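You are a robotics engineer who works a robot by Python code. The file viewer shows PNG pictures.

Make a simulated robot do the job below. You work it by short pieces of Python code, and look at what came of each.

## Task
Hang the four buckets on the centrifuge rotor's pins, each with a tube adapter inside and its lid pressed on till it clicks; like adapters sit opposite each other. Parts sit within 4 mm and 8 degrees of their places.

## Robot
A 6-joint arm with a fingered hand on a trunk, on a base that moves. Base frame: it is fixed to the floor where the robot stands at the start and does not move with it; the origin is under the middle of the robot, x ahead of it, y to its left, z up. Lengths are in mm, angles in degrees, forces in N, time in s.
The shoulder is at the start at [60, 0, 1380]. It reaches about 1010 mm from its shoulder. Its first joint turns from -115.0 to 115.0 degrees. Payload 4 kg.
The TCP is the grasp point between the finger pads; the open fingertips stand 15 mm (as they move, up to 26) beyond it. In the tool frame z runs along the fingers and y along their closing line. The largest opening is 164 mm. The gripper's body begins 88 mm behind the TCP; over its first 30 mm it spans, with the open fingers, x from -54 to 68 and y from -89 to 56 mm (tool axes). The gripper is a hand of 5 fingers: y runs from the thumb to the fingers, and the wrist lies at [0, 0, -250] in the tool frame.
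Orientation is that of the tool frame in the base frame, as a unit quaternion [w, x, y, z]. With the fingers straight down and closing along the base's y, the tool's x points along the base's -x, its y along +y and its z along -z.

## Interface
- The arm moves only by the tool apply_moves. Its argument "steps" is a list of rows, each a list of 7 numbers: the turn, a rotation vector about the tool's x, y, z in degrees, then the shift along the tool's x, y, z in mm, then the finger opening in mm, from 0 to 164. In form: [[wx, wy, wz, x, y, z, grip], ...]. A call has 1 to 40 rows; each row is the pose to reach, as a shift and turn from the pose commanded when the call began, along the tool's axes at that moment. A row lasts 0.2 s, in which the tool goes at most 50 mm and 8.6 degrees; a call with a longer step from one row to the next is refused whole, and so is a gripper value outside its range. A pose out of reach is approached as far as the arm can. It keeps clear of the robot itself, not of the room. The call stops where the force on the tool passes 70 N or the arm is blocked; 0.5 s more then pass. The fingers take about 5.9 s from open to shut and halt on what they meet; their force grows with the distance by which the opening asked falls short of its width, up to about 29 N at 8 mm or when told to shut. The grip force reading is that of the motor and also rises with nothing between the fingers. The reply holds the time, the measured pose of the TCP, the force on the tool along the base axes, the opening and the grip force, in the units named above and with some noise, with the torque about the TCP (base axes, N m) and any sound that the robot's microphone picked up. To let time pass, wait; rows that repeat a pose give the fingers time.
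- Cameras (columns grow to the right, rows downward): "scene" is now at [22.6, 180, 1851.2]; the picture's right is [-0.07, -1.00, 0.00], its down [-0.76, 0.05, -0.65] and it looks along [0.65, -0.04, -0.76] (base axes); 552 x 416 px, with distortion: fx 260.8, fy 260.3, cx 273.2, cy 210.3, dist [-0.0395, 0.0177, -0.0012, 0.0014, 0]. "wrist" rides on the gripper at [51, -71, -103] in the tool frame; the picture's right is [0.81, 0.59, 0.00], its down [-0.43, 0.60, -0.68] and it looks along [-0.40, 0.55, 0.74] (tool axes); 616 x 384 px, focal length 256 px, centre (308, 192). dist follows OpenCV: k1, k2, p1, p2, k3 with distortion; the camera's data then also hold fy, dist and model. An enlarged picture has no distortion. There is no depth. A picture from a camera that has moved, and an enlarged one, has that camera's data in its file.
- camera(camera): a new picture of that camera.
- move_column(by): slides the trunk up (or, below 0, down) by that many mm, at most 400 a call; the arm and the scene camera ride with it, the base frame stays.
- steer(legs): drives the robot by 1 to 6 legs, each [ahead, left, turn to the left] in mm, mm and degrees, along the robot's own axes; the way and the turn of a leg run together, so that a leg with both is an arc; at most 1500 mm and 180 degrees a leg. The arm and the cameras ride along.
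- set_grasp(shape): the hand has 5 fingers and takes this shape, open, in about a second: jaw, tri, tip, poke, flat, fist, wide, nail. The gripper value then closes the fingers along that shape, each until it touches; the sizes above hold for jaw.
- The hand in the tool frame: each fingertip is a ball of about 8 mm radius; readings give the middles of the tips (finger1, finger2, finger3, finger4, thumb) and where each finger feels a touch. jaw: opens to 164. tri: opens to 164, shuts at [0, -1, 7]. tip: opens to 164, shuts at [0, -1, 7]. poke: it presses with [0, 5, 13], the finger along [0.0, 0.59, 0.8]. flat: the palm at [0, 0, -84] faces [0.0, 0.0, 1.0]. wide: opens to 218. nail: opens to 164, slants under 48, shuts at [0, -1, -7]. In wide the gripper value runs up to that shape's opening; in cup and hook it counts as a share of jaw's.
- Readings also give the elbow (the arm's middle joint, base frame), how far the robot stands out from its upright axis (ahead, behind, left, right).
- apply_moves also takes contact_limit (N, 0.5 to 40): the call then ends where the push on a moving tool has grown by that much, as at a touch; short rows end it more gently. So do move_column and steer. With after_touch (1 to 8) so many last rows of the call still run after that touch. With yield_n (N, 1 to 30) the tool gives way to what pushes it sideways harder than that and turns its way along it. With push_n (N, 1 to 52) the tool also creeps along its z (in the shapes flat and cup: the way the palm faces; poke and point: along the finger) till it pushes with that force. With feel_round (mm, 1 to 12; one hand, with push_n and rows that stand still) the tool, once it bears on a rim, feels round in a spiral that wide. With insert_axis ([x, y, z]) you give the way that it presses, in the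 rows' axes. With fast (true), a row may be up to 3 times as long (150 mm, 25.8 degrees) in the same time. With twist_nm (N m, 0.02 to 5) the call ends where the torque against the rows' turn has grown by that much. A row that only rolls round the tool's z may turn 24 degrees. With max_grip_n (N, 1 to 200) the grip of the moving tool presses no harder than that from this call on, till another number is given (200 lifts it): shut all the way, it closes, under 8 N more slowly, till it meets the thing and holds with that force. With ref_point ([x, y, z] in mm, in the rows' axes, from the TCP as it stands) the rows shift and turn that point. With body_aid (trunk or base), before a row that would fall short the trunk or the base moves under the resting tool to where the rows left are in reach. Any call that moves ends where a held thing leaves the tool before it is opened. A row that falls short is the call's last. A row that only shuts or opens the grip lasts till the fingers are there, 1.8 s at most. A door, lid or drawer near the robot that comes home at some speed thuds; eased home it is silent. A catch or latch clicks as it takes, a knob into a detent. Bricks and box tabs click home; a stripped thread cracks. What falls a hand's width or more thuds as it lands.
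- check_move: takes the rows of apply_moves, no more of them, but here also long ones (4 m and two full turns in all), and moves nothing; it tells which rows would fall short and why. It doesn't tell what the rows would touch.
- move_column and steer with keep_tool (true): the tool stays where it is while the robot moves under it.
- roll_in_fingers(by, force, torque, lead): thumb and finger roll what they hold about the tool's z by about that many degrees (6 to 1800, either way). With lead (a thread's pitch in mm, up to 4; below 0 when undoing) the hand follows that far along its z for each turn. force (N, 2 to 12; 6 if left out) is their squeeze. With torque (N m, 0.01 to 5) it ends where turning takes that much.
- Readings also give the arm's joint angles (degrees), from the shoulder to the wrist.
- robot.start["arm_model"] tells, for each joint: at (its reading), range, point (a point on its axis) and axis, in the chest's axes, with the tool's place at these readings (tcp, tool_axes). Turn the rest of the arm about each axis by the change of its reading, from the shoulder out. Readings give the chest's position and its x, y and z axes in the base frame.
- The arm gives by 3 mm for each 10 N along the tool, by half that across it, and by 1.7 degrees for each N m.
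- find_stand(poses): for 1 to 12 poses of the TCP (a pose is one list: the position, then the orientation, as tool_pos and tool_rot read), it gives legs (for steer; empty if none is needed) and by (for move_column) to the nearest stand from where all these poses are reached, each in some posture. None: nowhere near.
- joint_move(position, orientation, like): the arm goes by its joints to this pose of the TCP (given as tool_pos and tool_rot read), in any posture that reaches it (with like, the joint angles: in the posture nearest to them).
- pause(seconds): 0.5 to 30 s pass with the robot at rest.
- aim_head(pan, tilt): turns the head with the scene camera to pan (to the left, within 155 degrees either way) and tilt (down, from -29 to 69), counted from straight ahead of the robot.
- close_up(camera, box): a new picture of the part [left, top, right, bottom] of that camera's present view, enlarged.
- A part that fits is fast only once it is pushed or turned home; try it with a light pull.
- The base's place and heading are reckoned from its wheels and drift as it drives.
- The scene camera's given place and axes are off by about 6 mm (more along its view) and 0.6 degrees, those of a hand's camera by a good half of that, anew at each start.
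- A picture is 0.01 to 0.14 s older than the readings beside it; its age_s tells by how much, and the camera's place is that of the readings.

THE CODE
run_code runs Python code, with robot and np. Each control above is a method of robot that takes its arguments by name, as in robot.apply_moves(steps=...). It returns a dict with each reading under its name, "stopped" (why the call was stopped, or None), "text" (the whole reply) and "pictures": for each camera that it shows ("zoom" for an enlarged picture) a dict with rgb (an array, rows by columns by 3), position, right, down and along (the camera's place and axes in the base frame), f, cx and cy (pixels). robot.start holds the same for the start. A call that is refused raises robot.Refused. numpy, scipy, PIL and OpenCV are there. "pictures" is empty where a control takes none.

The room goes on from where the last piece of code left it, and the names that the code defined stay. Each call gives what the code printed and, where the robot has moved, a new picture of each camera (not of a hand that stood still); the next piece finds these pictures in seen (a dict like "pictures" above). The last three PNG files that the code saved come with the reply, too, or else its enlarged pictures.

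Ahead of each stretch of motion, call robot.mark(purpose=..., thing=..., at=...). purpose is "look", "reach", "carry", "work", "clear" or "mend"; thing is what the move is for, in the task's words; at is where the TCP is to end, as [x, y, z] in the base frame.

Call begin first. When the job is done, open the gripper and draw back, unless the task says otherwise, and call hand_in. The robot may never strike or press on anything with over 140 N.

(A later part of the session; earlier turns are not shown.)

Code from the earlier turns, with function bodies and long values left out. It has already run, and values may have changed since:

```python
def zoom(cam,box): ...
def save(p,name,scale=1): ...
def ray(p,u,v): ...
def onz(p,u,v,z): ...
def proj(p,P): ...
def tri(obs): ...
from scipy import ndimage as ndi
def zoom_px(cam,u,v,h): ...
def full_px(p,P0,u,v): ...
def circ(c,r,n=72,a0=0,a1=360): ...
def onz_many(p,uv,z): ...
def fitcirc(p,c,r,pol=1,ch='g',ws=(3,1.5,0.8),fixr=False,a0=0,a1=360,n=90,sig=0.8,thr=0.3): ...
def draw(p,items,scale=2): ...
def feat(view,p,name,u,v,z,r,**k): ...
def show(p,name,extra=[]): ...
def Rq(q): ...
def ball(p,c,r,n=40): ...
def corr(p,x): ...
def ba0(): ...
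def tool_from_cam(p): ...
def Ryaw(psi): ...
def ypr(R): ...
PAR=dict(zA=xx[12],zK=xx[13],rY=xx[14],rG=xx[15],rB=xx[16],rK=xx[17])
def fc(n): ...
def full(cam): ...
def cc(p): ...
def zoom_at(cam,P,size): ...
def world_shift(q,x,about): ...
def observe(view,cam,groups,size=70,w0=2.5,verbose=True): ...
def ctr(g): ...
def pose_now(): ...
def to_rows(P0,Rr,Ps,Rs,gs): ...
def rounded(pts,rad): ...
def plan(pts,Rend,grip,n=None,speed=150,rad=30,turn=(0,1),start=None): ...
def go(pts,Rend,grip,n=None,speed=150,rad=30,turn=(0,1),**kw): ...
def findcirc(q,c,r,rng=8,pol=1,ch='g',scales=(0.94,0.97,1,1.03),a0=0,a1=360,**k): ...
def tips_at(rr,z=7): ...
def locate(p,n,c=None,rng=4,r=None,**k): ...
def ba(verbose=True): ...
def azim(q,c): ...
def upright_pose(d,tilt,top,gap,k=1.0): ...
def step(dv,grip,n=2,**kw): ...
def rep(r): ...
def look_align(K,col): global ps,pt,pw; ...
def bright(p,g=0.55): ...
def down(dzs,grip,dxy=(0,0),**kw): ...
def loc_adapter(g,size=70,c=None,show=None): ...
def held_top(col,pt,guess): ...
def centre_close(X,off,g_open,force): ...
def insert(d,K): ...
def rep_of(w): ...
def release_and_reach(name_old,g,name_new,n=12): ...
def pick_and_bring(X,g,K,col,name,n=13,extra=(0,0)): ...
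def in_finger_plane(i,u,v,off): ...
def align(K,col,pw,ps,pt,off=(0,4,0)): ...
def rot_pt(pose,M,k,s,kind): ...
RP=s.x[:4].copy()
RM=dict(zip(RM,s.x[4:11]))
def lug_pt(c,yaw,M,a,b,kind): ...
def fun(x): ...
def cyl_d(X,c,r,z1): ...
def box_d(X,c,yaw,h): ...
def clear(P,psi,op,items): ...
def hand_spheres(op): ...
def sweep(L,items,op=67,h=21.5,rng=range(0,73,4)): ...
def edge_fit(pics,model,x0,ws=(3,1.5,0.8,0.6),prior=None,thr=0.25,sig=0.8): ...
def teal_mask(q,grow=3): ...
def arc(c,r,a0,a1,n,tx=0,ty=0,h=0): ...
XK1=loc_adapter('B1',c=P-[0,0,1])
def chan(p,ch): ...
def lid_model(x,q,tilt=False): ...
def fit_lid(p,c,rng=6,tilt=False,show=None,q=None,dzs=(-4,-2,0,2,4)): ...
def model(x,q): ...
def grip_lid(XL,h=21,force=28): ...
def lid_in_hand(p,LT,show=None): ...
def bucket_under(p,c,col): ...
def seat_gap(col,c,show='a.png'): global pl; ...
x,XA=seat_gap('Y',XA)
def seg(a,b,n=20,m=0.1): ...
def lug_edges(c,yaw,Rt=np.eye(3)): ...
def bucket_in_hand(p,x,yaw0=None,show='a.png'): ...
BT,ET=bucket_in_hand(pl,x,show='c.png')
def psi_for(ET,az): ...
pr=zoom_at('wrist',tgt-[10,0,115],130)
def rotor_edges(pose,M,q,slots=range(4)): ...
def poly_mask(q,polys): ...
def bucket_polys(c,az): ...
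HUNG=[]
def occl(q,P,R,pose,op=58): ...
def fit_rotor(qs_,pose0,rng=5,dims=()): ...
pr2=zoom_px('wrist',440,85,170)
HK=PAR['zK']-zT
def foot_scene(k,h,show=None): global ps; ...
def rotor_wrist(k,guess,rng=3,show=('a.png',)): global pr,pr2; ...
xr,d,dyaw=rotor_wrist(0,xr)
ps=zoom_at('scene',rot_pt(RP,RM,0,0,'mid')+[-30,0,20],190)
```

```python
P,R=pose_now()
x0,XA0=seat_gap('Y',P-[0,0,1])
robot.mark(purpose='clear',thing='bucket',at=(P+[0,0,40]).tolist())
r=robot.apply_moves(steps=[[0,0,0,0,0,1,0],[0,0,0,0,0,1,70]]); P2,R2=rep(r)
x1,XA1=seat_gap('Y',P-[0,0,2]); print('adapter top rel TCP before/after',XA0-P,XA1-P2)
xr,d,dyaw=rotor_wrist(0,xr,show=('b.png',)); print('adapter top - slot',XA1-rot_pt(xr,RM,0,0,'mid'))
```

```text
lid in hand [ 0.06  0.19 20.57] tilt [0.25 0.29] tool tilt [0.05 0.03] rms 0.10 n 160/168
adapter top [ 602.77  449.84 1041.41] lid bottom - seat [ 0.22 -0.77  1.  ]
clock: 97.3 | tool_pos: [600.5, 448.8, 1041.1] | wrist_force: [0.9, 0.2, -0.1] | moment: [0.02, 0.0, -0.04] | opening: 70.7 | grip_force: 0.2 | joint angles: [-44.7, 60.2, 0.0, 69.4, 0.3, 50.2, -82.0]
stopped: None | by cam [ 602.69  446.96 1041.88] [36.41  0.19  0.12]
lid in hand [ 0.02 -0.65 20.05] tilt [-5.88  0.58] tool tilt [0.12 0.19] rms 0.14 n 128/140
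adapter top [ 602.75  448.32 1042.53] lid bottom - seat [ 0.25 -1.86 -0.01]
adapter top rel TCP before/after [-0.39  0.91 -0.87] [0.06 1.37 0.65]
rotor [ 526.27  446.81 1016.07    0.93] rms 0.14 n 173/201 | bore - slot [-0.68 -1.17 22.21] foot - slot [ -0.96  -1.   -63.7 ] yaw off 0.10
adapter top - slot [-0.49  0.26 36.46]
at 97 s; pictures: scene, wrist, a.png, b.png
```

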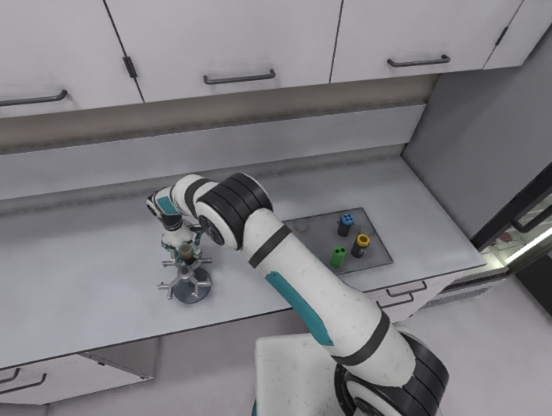

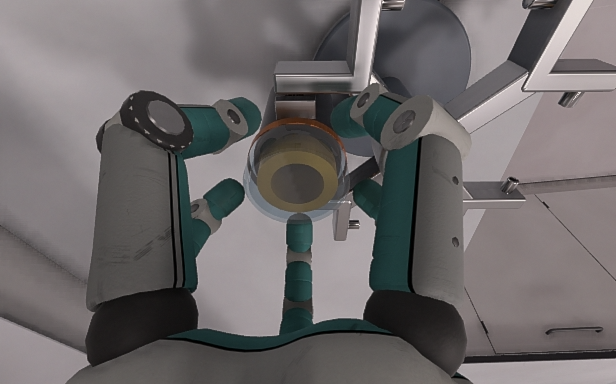

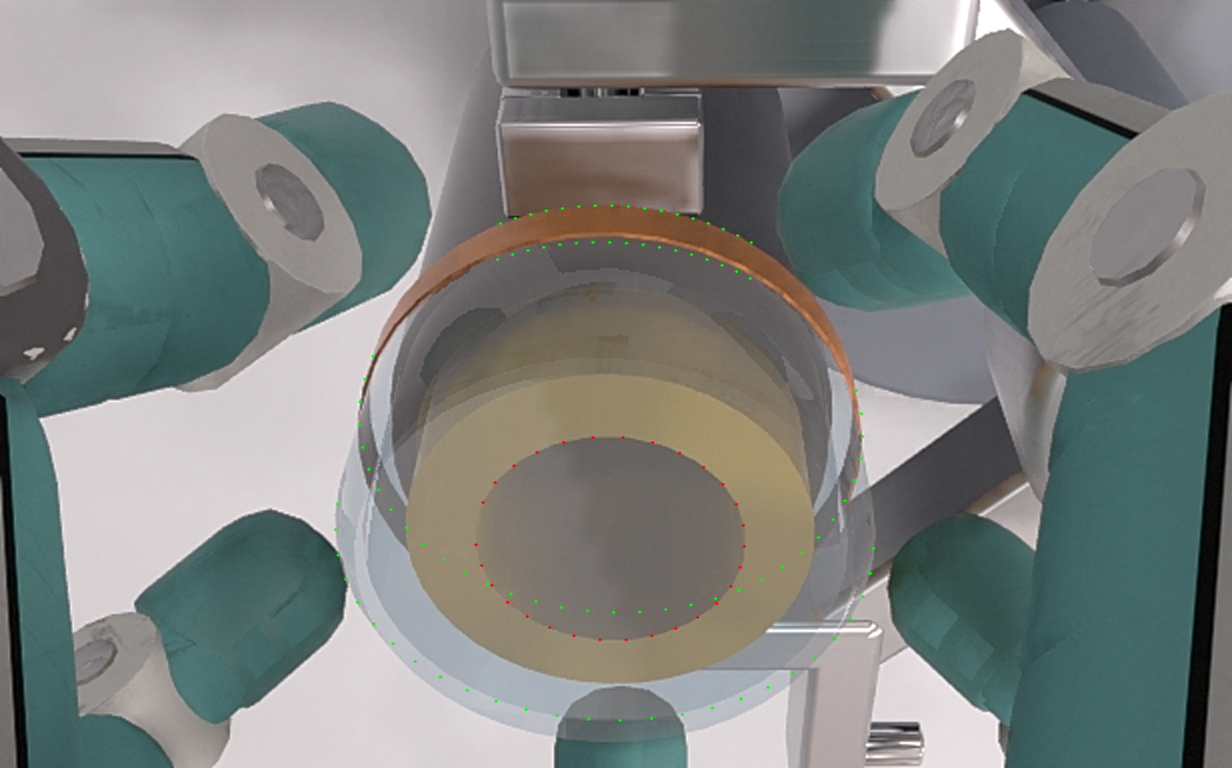

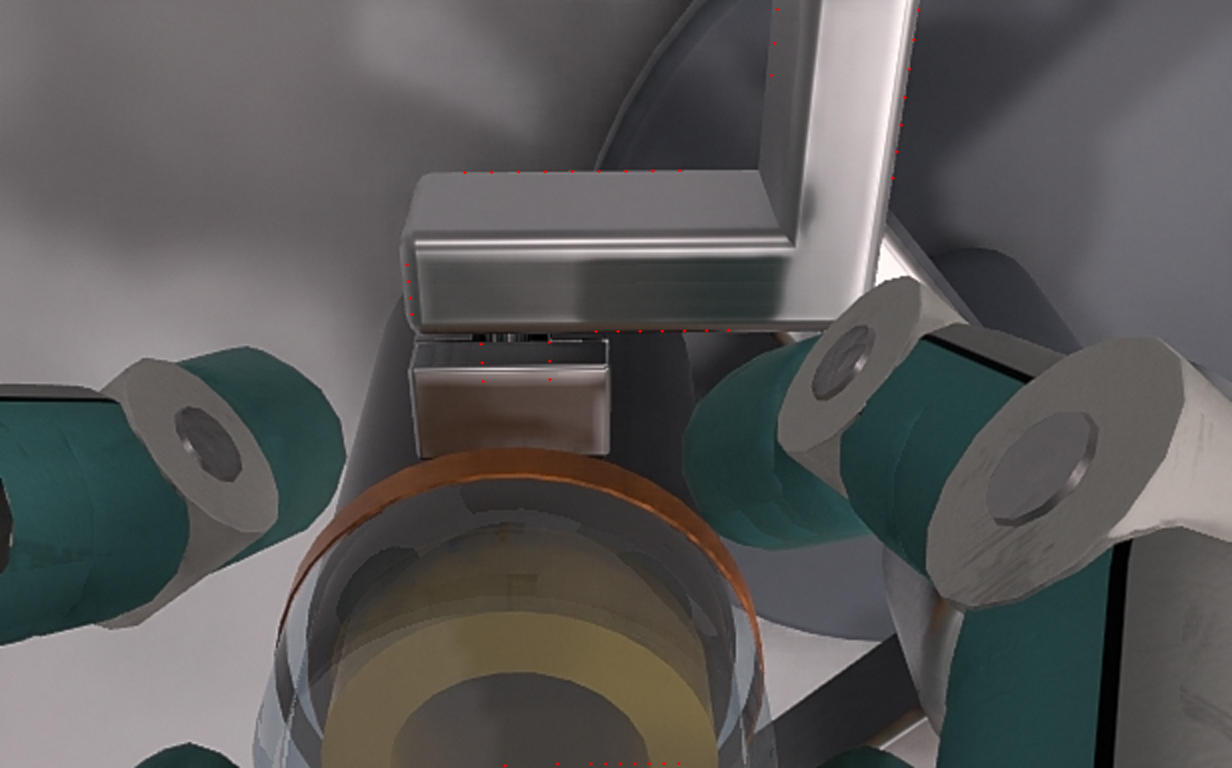

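```python
HUNG.append(0); XR0=xr.copy()
P,R=pose_now(); tgt=np.array([769.3,-0.8,952.])
robot.mark(purpose='reach',thing='lid',at=[769.3,-0.8,930.])
r=go([P+[0,0,65],np.array([755,60,1060.]),tgt+[0,0,50],tgt],Ryaw(-11),68,n=18,rad=[35,70,30],turn=(.1,.85))
pl=zoom_at('wrist',[769.3,-0.8,912],115); XL=fit_lid(pl,[769.3,-0.8,907],show='a.png')
ps=zoom_at('scene',rot_pt(RP,RM,0,0,'mid')+[-30,0,0],190); save(ps,'b.png',2)
```

```text
clock: 101.8 | tool_pos: [769.2, -0.0, 954.8] | wrist_force: [0.4, -0.3, 0.3] | moment: [0.03, 0.02, 0.01] | opening: 68.6 | grip_force: 0.1 | joint angles: [-1.8, 66.5, 0.0, 72.3, 0.0, 40.7, -77.4]
stopped: None | by cam [768.79  -0.1  954.97] [-10.83  -0.46   0.06]
rows 20 miss [-0.51  0.7   2.97]
lid [767.9   -1.85 907.73] minus TCP [ -0.9   -1.75 -47.24] rms 0.11 n 156/158
at 102 s; pictures: scene, wrist, a.png, b.png
```

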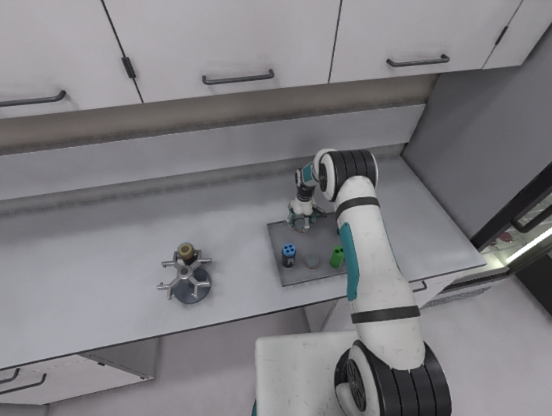

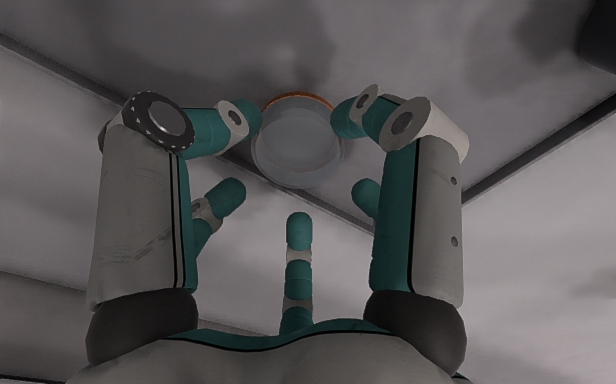

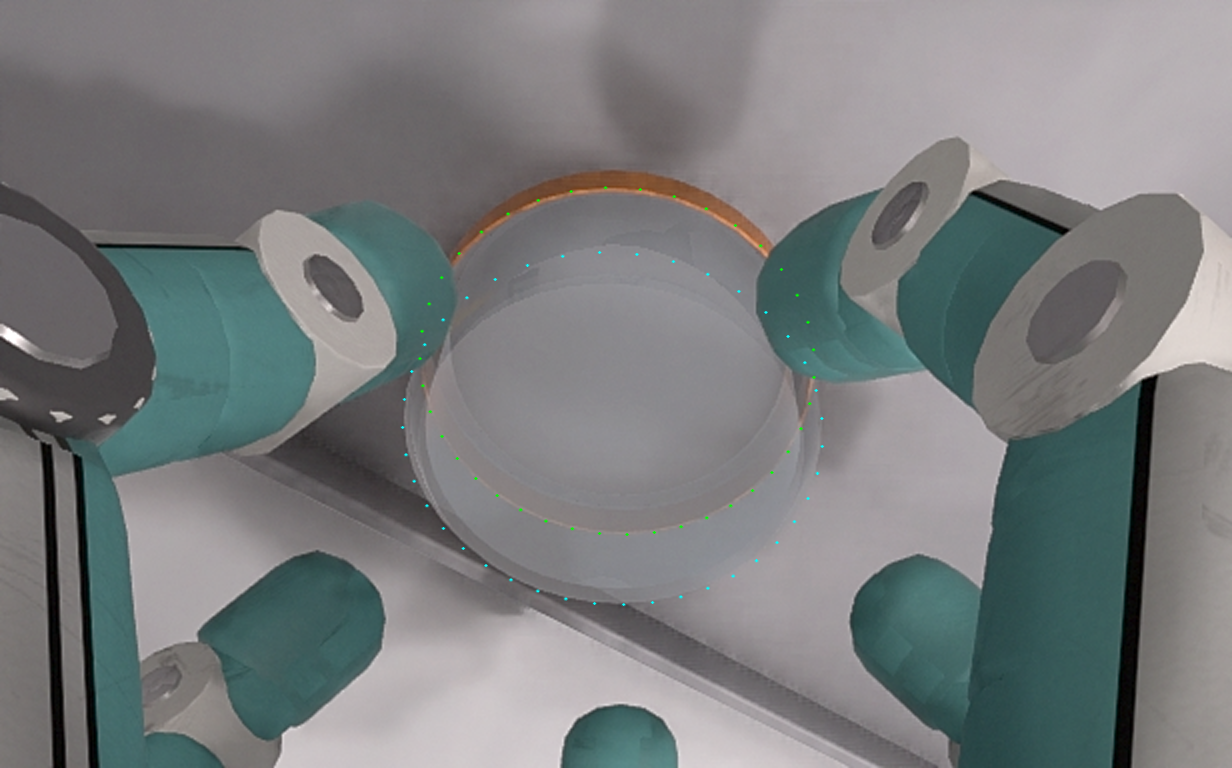

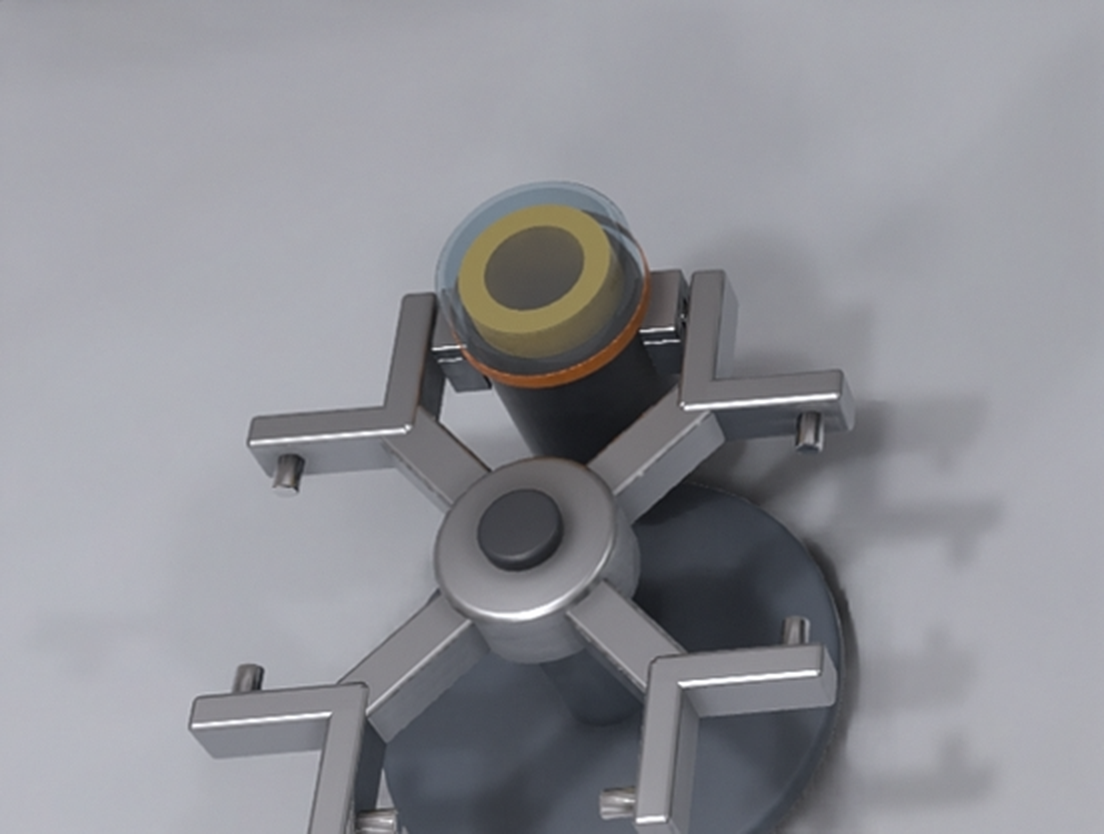

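```python
q=cc(pl); A=onz(q,330/2,480/2,XL[2]+9);B=onz(q,800/2,716/2,XL[2]+9); t=(B-A)/np.linalg.norm(B-A); nn=np.array([t[1],-t[0],0]); dist=(A-XL)@nn; print(nn,dist)
A2=onz(q,330/2,450/2,XL[2]);print((A2-XL)@nn)
for op in (68,64,58):
    T_=tips_at(op/2+8)@Ryaw(-11).T; m=(T_@nn).max(); print(op,T_@nn,[round(np.hypot(max(dist-m,0),h-7-9)-8,1) for h in (21,22,23)])
```

```text
[0.99 0.15 0.  ] 38.59311829684491
40.2869305712712
68 [-41.99 -11.91  34.62  33.31 -14.04] [np.float64(-1.6), np.float64(-0.8), np.float64(0.0)]
64 [-39.99 -11.34  32.98  31.72 -13.37] [np.float64(-0.5), np.float64(0.2), np.float64(1.0)]
58 [-36.99 -10.49  30.5   29.34 -12.37] [np.float64(1.5), np.float64(2.1), np.float64(2.7)]
at 102 s; pictures: none, as the robot has not moved
```

```python
def grip_lid(XL,h=21,force=28,psi=None,off=(0,0)):
    P,R=pose_now(); R2=R if psi is None else Ryaw(psi); T_=XL[:3]+[off[0],off[1],h]
    ks=[(0.15,68),(0.45,68),(0.75,64),(0.93,64),(1,60),(1,0)]
    rows=to_rows(P,R,[np.r_[T_[:2],P[2]+(T_[2]-P[2])*k] for k,g in ks],[R2]*6,[g for k,g in ks])
    r=robot.apply_moves(steps=rows,max_grip_n=force); rep(r); return r
r=grip_lid(XL,h=22.3,psi=-10.5,off=(-0.5,0))
P,R=pose_now(); pl=zoom_at('wrist',XL[:3]+[0,0,8],90); XL=fit_lid(pl,XL[:3],tilt=True,rng=3); LT=R.T@(XL[:3]-P)
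x,it=lid_in_hand(pl,LT); save(draw(bright(pl,.75),it),'a.png')
```

```text
clock: 103.7 | tool_pos: [767.1, -1.0, 929.1] | wrist_force: [1.0, 0.3, 3.2] | moment: [0.04, 0.01, -0.03] | opening: 59.1 | grip_force: 28.2 | touch: [[28.1, -9.4, 5.1], [16.6, 23.1, 4.0], [-15.9, 23.0, 5.9], [-27.2, -8.9, 4.2], [0.3, -29.9, 4.8]] | joint angles: [-1.7, 70.0, 0.0, 69.6, 0.0, 40.4, -77.5]
stopped: None | by cam [768.8   -0.94 928.55] [-10.72   0.14  -0.09]
lid [768.33  -1.61 905.72   0.03   0.08] minus TCP [ -0.47  -0.68 -22.83] rms 0.10 n 117/120
lid in hand [ 0.38 -0.77 22.66] tilt [-0.03  0.  ] tool tilt [-0.09  0.14] rms 0.09 n 207/213
at 104 s; pictures: scene, wrist, a.png
```

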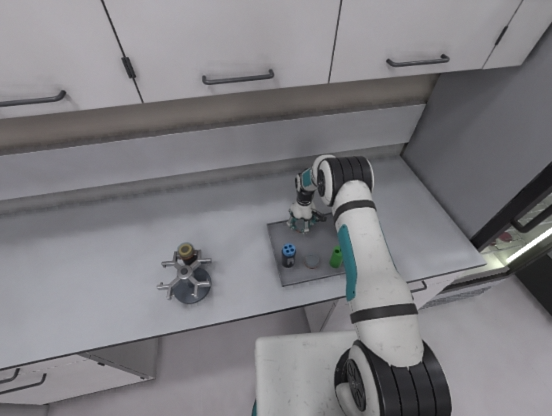

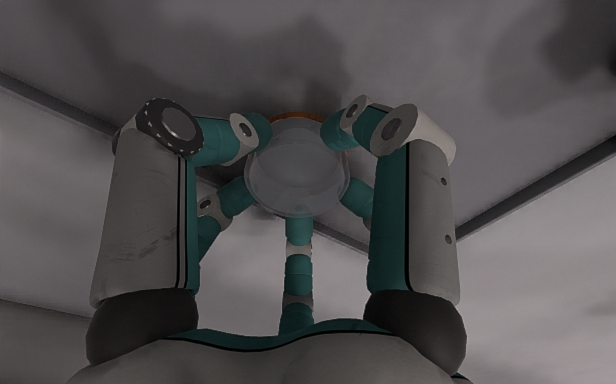

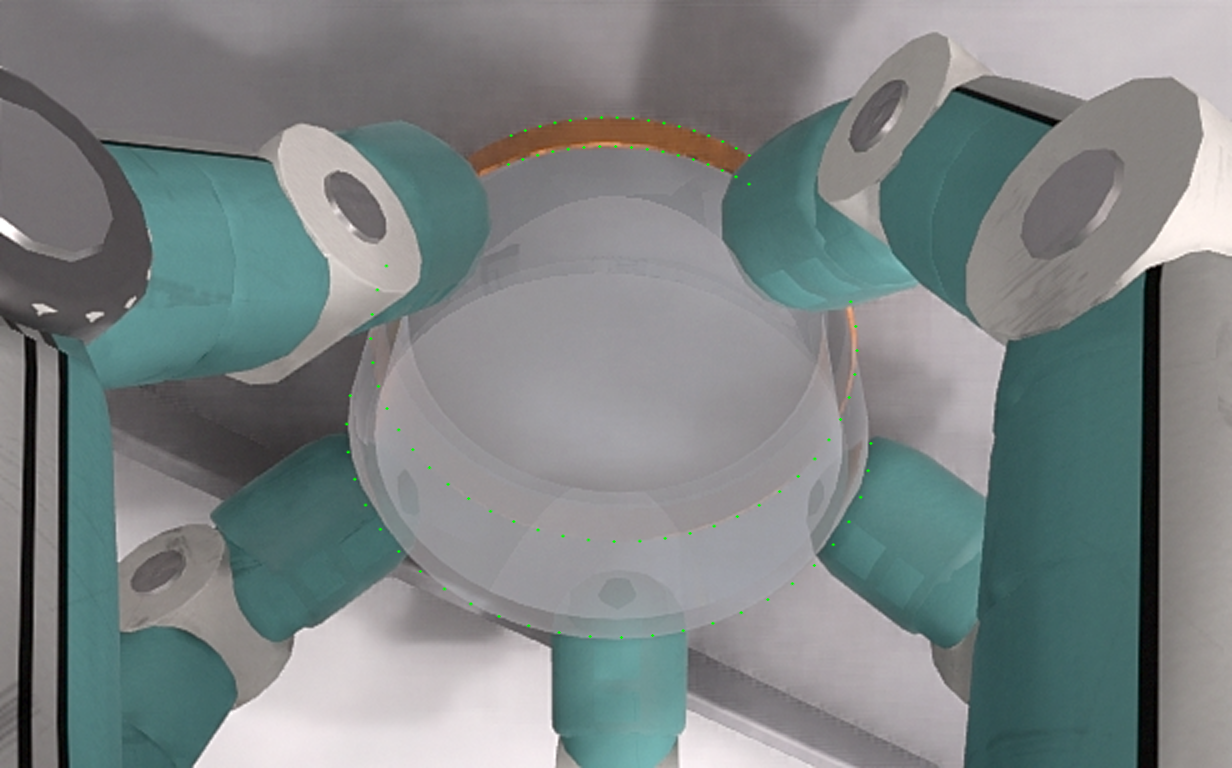

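```python
RPB=np.mean([np.linalg.norm(fc(g+'a')-fc(g+'c'))/2 for g in('B1','B2')]+[np.linalg.norm(fc(g+'b')-fc(g+'d'))/2 for g in('B1','B2')]); print(RPB)
def blue_model(x,q=None,n=40):
    return [(circ(np.array(x[:3])+RPB*np.array([np.cos(np.radians(x[3]+90*k)),np.sin(np.radians(x[3]+90*k)),0]),PAR['rB'],n),'g',1) for k in range(4)]
def fit_blue(q,c,rng=4):
    g=ndi.gaussian_filter(np.log(chan(q,'g')+15),1.2); best=None
    o=np.array([[dx,dy,0] for dx in np.arange(-rng,rng+.1,.5) for dy in np.arange(-rng,rng+.1,.5)])+c
    for ph in range(0,90,4):
        cs=[RPB*np.array([np.cos(np.radians(ph+90*k)),np.sin(np.radians(ph+90*k)),0]) for k in range(4)]; v=[]
        for rr in (PAR['rB']+.7,PAR['rB']-.7):
            ring=np.vstack([circ(c_,rr,16) for c_ in cs]); uv=proj(q,(o[:,None]+ring[None]).reshape(-1,3)); v.append(ndi.map_coordinates(g,[uv[:,1]-.5,uv[:,0]-.5],order=1).reshape(len(o),-1))
        sc=np.clip(v[0]-v[1],-.15,.15).mean(1)
        if best is None or sc.max()>best[0]: best=(sc.max(),np.r_[o[sc.argmax()],ph])
    q2={k:v for k,v in q.items() if k!='mask'}
    x,info=edge_fit([q2],blue_model,best[1],ws=(1,.7,.5)); return x[:3],info['uv'],info['rms']
def over_bucket(XK,psi,col,pts_fn,n,rad,turn):
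    global pl,XA,XRing,x
    P,R=pose_now(); R2=Ryaw(psi); tgt=np.r_[XK[:2],1007.8+5.5]-R2@LT
    robot.mark(purpose='carry',thing='lid',at=(tgt-[0,0,25]).tolist())
    r=go(pts_fn(P,tgt),R2,0,n=n,rad=rad,turn=turn)
    P,R=pose_now(); pl=zoom_at('wrist',P-[0,0,30],95)
    x,it=lid_in_hand(pl,LT); XA,XRing,it2=bucket_under(pl,np.r_[XK[:2],1007.8],col); save(draw(bright(pl,.75),it+it2),'a.png')
    print('lid - seat',P+R@LT-XRing, x[:3]-XRing); return P+R@LT-XRing
d=over_bucket(XK1,-47.3,'B',lambda P,t:[P+[0,0,60],np.r_[(P[:2]+t[:2])/2,1062],t+[0,0,25],t],15,[40,40,22],(.15,.95))
```

```text
12.245513712586058
clock: 107.3 | tool_pos: [597.7, 75.4, 1036.3] | wrist_force: [1.5, -0.1, -0.3] | moment: [0.0, 0.02, -0.02] | opening: 59.0 | grip_force: 28.0 | touch: [[28.8, -9.7, 4.2], [16.9, 22.9, 3.7], [-16.2, 23.7, 4.4], [-26.3, -8.5, 4.7], [0.5, -30.1, 5.8]] | joint angles: [-11.6, 39.4, 0.0, 112.8, -0.7, 27.8, -30.6]
stopped: None | by cam [ 598.2    75.61 1036.89] [-47.19  -0.04  -0.39]
rows 15 miss [-1.34  0.37  0.76]
lid in hand [ 0.49 -0.89 22.78] tilt [-0.69 -0.17] tool tilt [-0.39 -0.04] rms 0.08 n 211/213
adapter top [ 597.81   74.78 1009.29] -TCP [ -0.39  -0.84 -27.6 ] 0.06 ring-adapter [-0.43 -0.03] 0.04 65
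lid - seat [ 0.12  0.44 25.47] [-0.15  0.46 25.52]
at 107 s; pictures: scene, wrist, a.png
```

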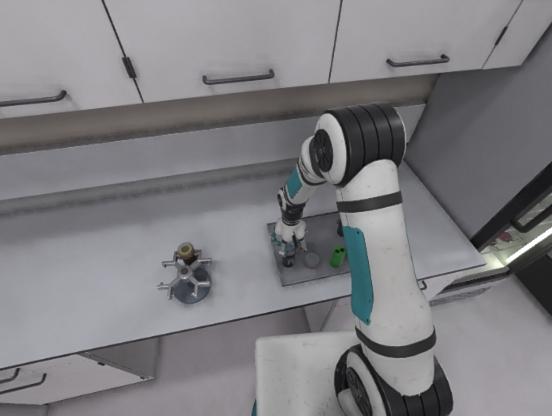

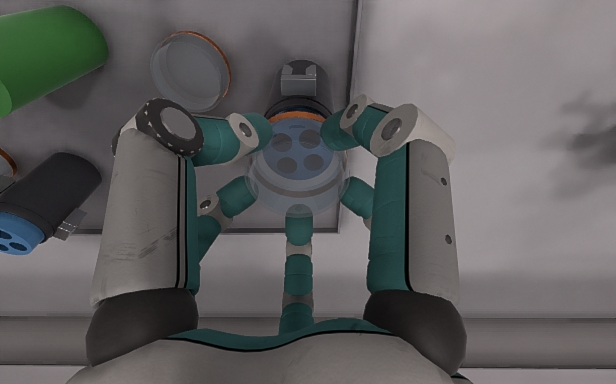

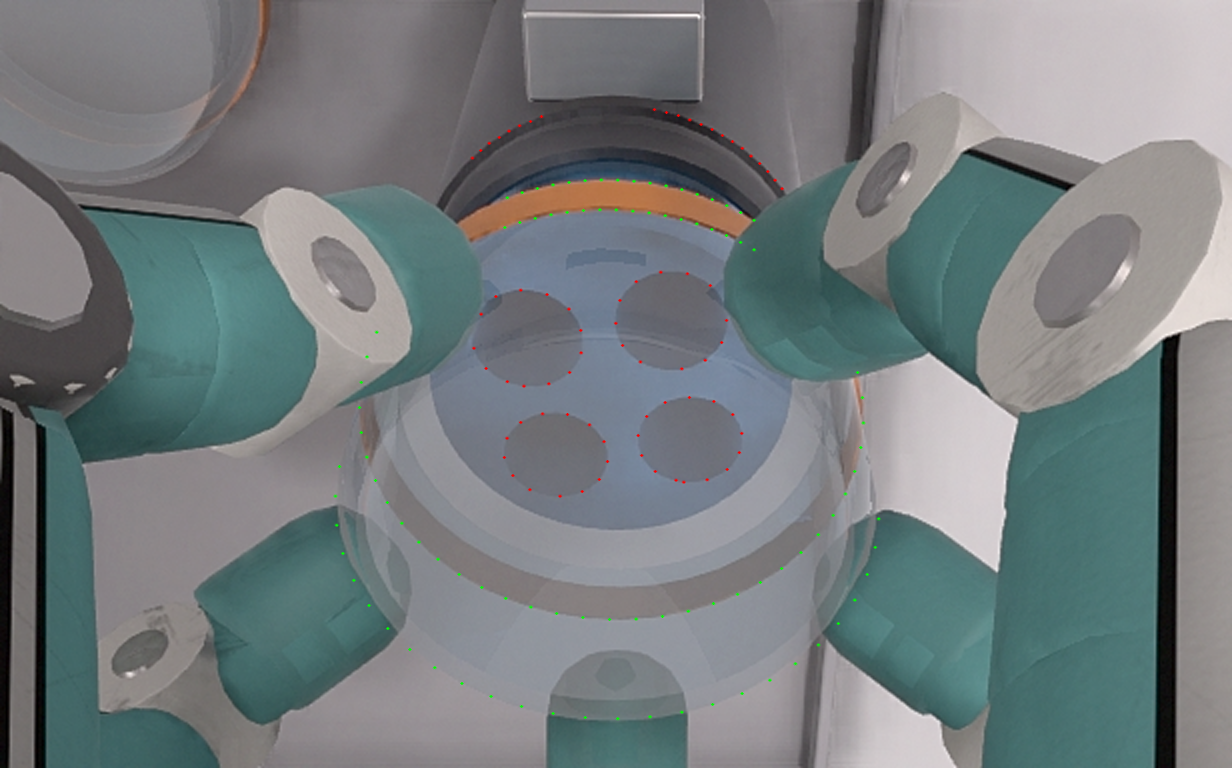

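```python
pL3d=zoom_at('wrist',[593,-20,912],80); XL3=fit_lid(pL3d,[593,-20,908])
def press(d,col):
    global x,XA
    P,R=pose_now(); g=d[2]
    robot.mark(purpose='work',thing='lid',at=(P-d).tolist())
    r=down([g-20,g-15,g-11,g-8.5,g-6.5,g-5,g-3.5,g-2,g-.8,g+.4,g+1.5,g+2.5,g+3.5,g+4.5,g+5.5,g+6.5,g+7.5],0,dxy=-0.8*d[:2],contact_limit=12)
    x,XA=seat_gap(col,XA); return r
r=press(d,'B')
```

```text
lid [590.8  -17.34 909.64] minus TCP [  -7.39  -92.95 -127.25] rms 0.06 n 196/197
clock: 110.9 | tool_pos: [598.1, 74.6, 1011.9] | wrist_force: [0.5, -1.1, 1.1] | moment: [0.02, 0.02, 0.0] | opening: 59.0 | grip_force: 27.9 | touch: [[29.4, -9.0, 5.7], [16.4, 23.5, 3.4], [-16.8, 23.4, 5.5], [-27.6, -9.8, 4.1], [0.4, -30.1, 5.6]] | joint angles: [-11.6, 42.9, 0.0, 111.8, -0.6, 25.4, -30.8] | heard: snap | stopped in row 15: the force on the tool changed by as much as was asked; the commanded pose now lies on the row's line, as far along as the tool got
stopped: stopped in row 15: the force on the tool changed by as much as was asked; the commanded pose now lies on the row's line, as far along as the tool got | by cam [ 599.01   73.97 1012.44] [-47.11   0.    -0.31]
moved [  0.81  -1.65 -24.45]
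lid in hand [ 0.61 -0.89 22.6 ] tilt [-0.66 -0.2 ] tool tilt [-0.31  0.  ] rms 0.09 n 158/163
adapter top [ 598.63   73.8  1009.44] lid bottom - seat [-0.69 -0.12  1.09]
at 111 s; pictures: scene, wrist, a.png
```

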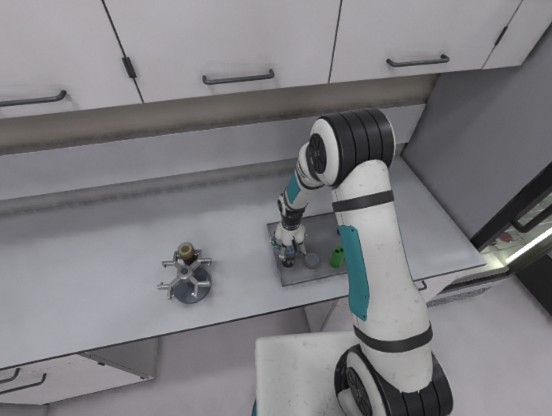

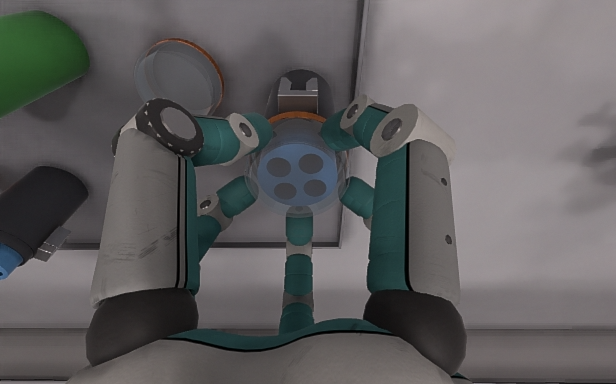

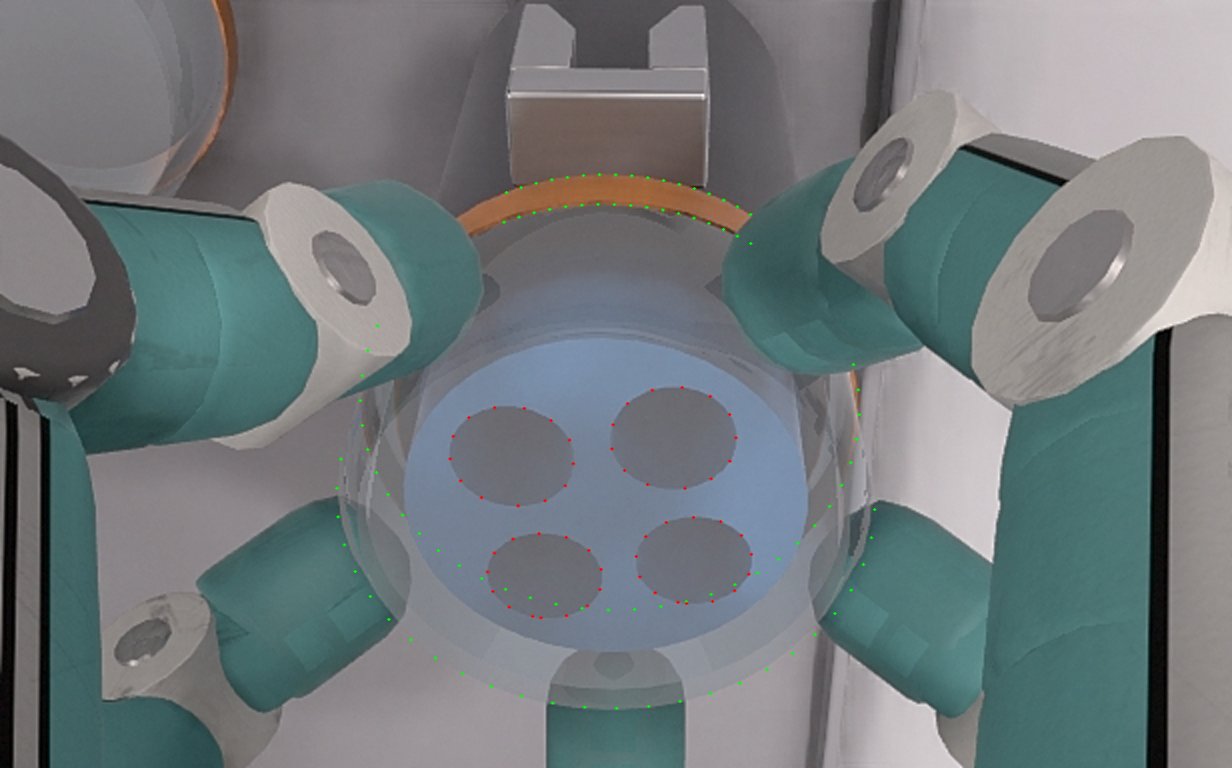

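```python
def pull_check(col):
    global x,BT,ET
    P,R=pose_now(); robot.mark(purpose='work',thing='lid',at=(P+[0,0,12]).tolist())
    r=down([-2,-6,-10,-12],0)
    x,X2=seat_gap(col,XA+[0,0,10]); gap=x[2]-X2[2]+20.7
    BT,ET=bucket_in_hand(pl,x,show='c.png')
    return r['wrist_force'][2]<-1.5 and gap<2.2
def carry_to(k,az,off,pts_fn,n,rad,turn=(.15,.85)):
    global xr
    psi=psi_for(ET,RP[3]+az); R2=Ryaw(psi); g=XR0+np.r_[off,0]
    tgt=rot_pt(g,RM,k,0,'mid')+[0,0,HK+11]-R2@BT; P,R=pose_now(); pts=pts_fn(P,tgt)
    rows,_,_=plan(pts,R2,0,n=n,rad=rad,turn=turn); t=robot.check_move(steps=rows)['text'].split('\n')[0]; print(psi,tgt,t); assert 'every row' in t
    robot.mark(purpose='carry',thing='bucket',at=(tgt-[0,0,74]).tolist())
    r=go(pts,R2,0,n=n,rad=rad,turn=turn)
    xr,d,dyaw=rotor_wrist(k,g,rng=5); foot_scene(k,d[2]-HK,'b.png'); return d,dyaw
XR0=np.array([526.0,447.8,1014.8,1.02])
assert pull_check('B')
d,dyaw=carry_to(1,180,[-1.5,1.0,0],lambda P,t:[P+[0,0,70],np.array([570,270,1170.]),np.r_[t[:2],1172],t],23,[50,80,35])
```

```text
clock: 112.2 | tool_pos: [598.6, 74.4, 1023.4] | wrist_force: [0.5, 0.1, -2.4] | moment: [0.01, 0.03, -0.01] | opening: 59.0 | grip_force: 28.0 | touch: [[28.7, -8.6, 5.3], [17.2, 22.8, 4.2], [-15.7, 22.9, 5.6], [-27.0, -8.1, 3.6], [-0.7, -30.4, 4.6]] | joint angles: [-11.6, 41.1, 0.0, 112.5, -0.7, 26.4, -30.7]
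stopped: None | by cam [ 599.06   74.27 1023.85] [-47.12  -0.08  -0.42]
moved [ 0.05  0.31 11.41]
lid in hand [ 0.5  -0.8  22.88] tilt [-0.99 -0.62] tool tilt [-0.42 -0.08] rms 0.10 n 156/167
adapter top [ 598.57   74.14 1020.81] lid bottom - seat [-0.4  -0.21  0.85]
hook yaw -173.58 dz 1.62 bore centre in tool [ 0.45 -0.82 15.47] rms 0.09 n 97/112
-52.49756175029478 [ 524.06  525.92 1117.17] every row is in reach
clock: 117.1 | tool_pos: [525.1, 527.5, 1119.0] | wrist_force: [0.3, 0.8, -3.7] | moment: [-0.01, 0.01, 0.01] | opening: 58.7 | grip_force: 28.2 | touch: [[28.7, -7.3, 4.8], [16.3, 22.2, 4.2], [-15.7, 23.4, 5.1], [-27.3, -9.0, 3.5], [0.4, -29.7, 5.4]] | joint angles: [-54.0, 54.1, 0.0, 68.3, 0.4, 57.3, 16.3]
stopped: None | by cam [ 526.28  528.31 1119.08] [-52.45   0.02   0.27]
rows 23 miss [2.22 2.39 1.91]
rotor [ 526.85  448.98 1016.86    0.93] rms 0.15 n 143/177 | bore - slot [-0.25  2.28 96.76] foot - slot [-0.28  2.69 10.85] yaw off 0.16
scene: foot - slot [ 0.23  2.37 10.85] 0.06 90
at 117 s; pictures: scene, wrist, c.png, a.png, b.png
```

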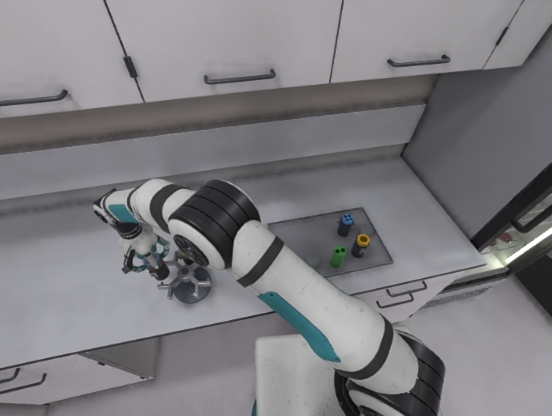

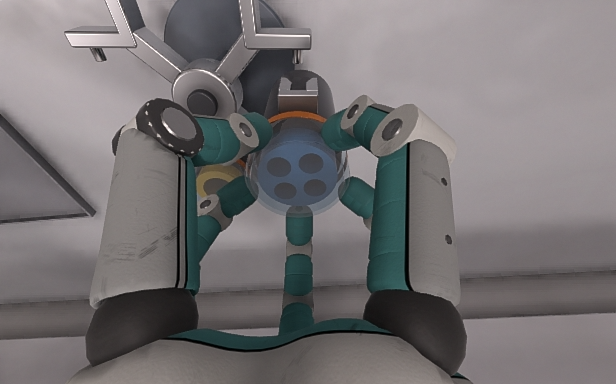

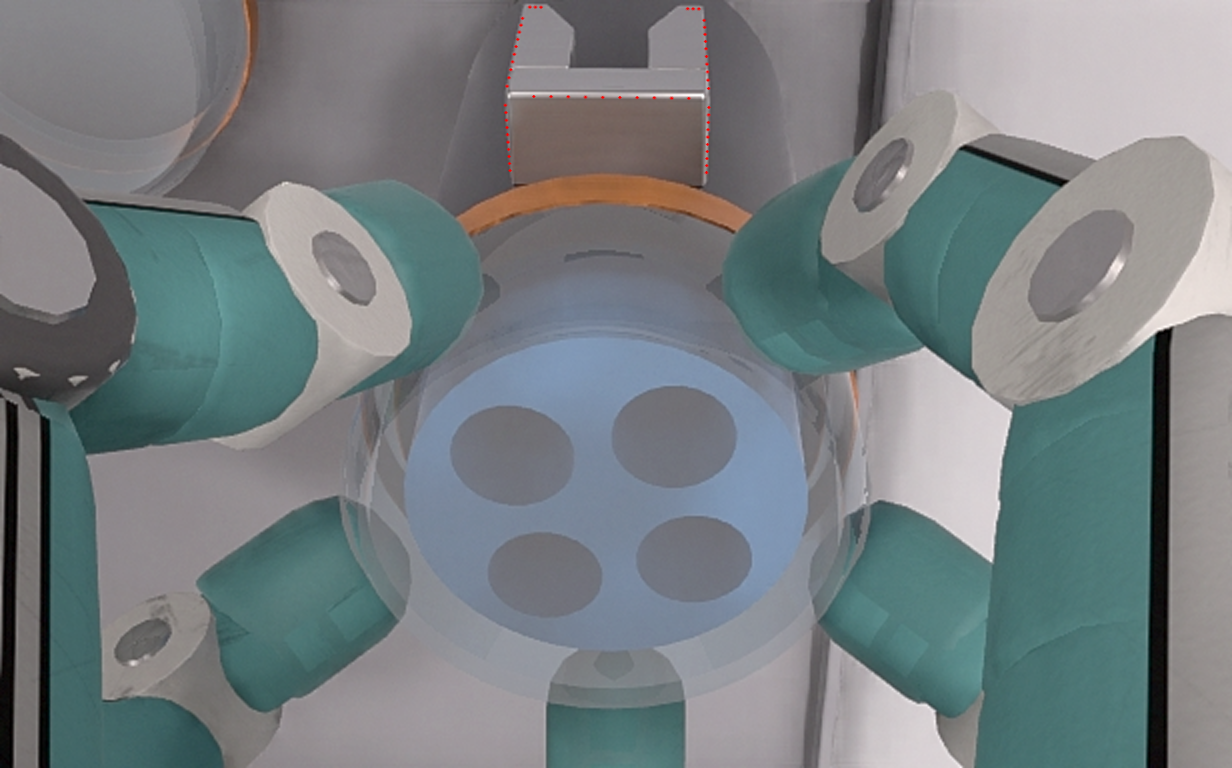

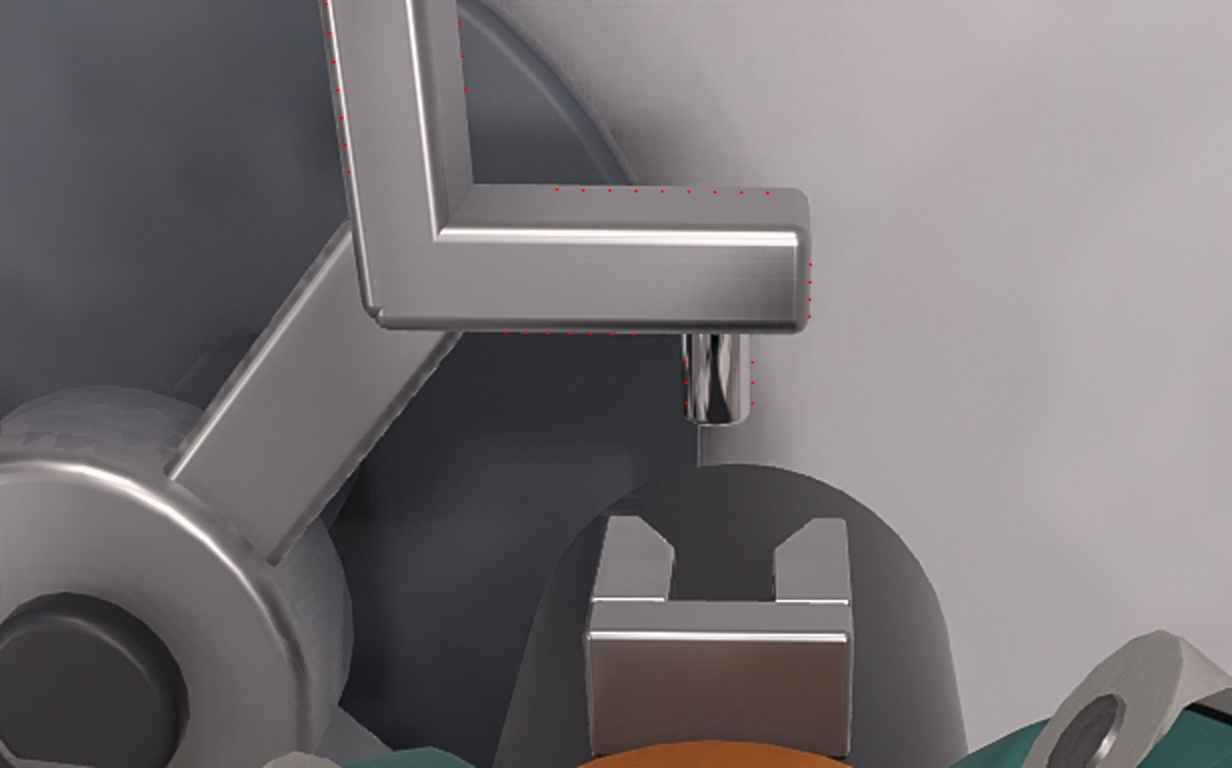

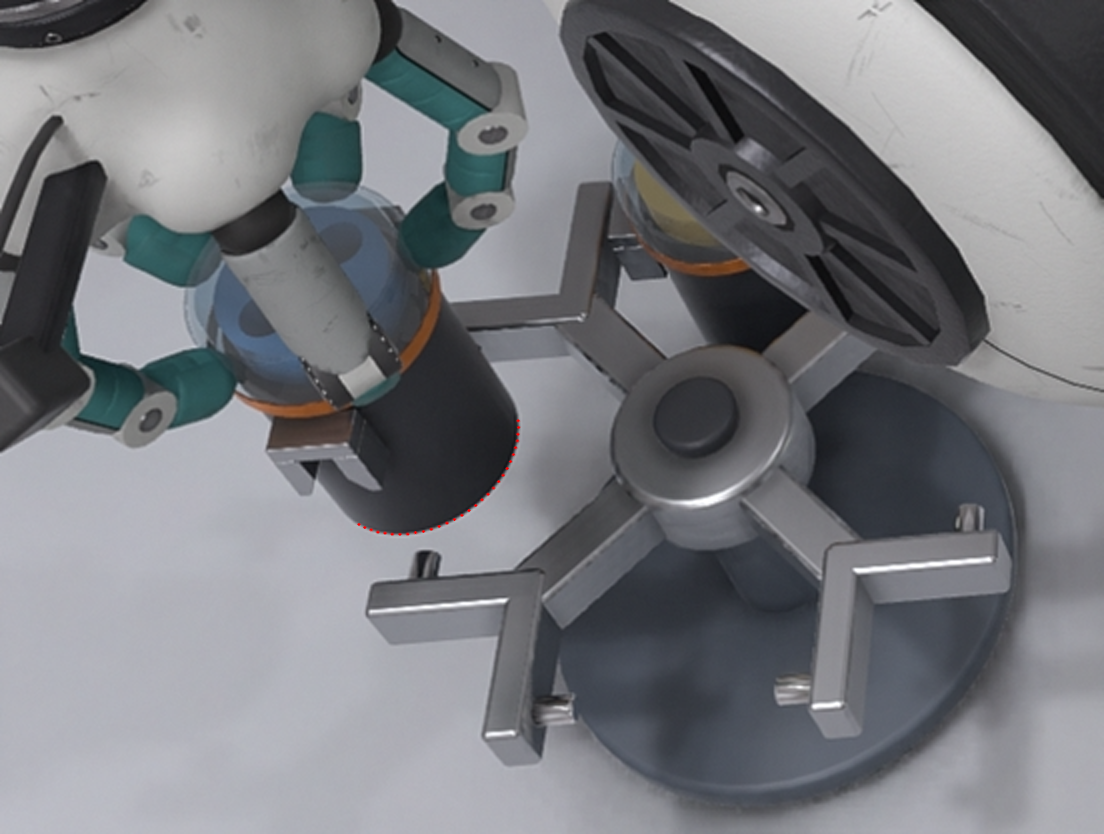

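```python
def between_pins(k,d,dxy):
    global xr
    f=d[2]-HK-4; D=d[2]-44.5
    dz=[max(f-4,1),f-1.5,f+.5,f+2.5]; dz+=list(np.linspace(f+2.5,D-2,int(np.ceil((D-4.5-f)/5))+1)[1:])+[D]
    r=down(dz,0,dxy=dxy,contact_limit=4)
    xr,d,dyaw=rotor_wrist(k,xr); return r,d
r,d=between_pins(1,d,(-0.4,-2.0))
```

```text
clock: 120.2 | tool_pos: [523.3, 525.5, 1064.8] | wrist_force: [-0.3, 0.6, -2.5] | moment: [0.01, -0.01, 0.01] | opening: 58.7 | grip_force: 28.1 | touch: [[28.4, -7.9, 5.0], [17.3, 23.4, 4.0], [-16.4, 22.6, 5.1], [-26.7, -9.1, 5.3], [-0.2, -29.4, 4.7]] | joint angles: [-54.0, 58.7, 0.0, 68.2, 0.4, 52.9, 16.2]
stopped: None | by cam [ 524.25  524.2  1065.29] [-52.53   0.21   0.17]
moved [ -2.03  -4.1  -53.79]
rotor [ 525.33  447.63 1015.19    1.07] rms 0.18 n 132/151 | bore - slot [-0.63 -0.49 44.64] foot - slot [ -0.94  -0.24 -41.26] yaw off -0.06
at 120 s; pictures: scene, wrist, a.png
```

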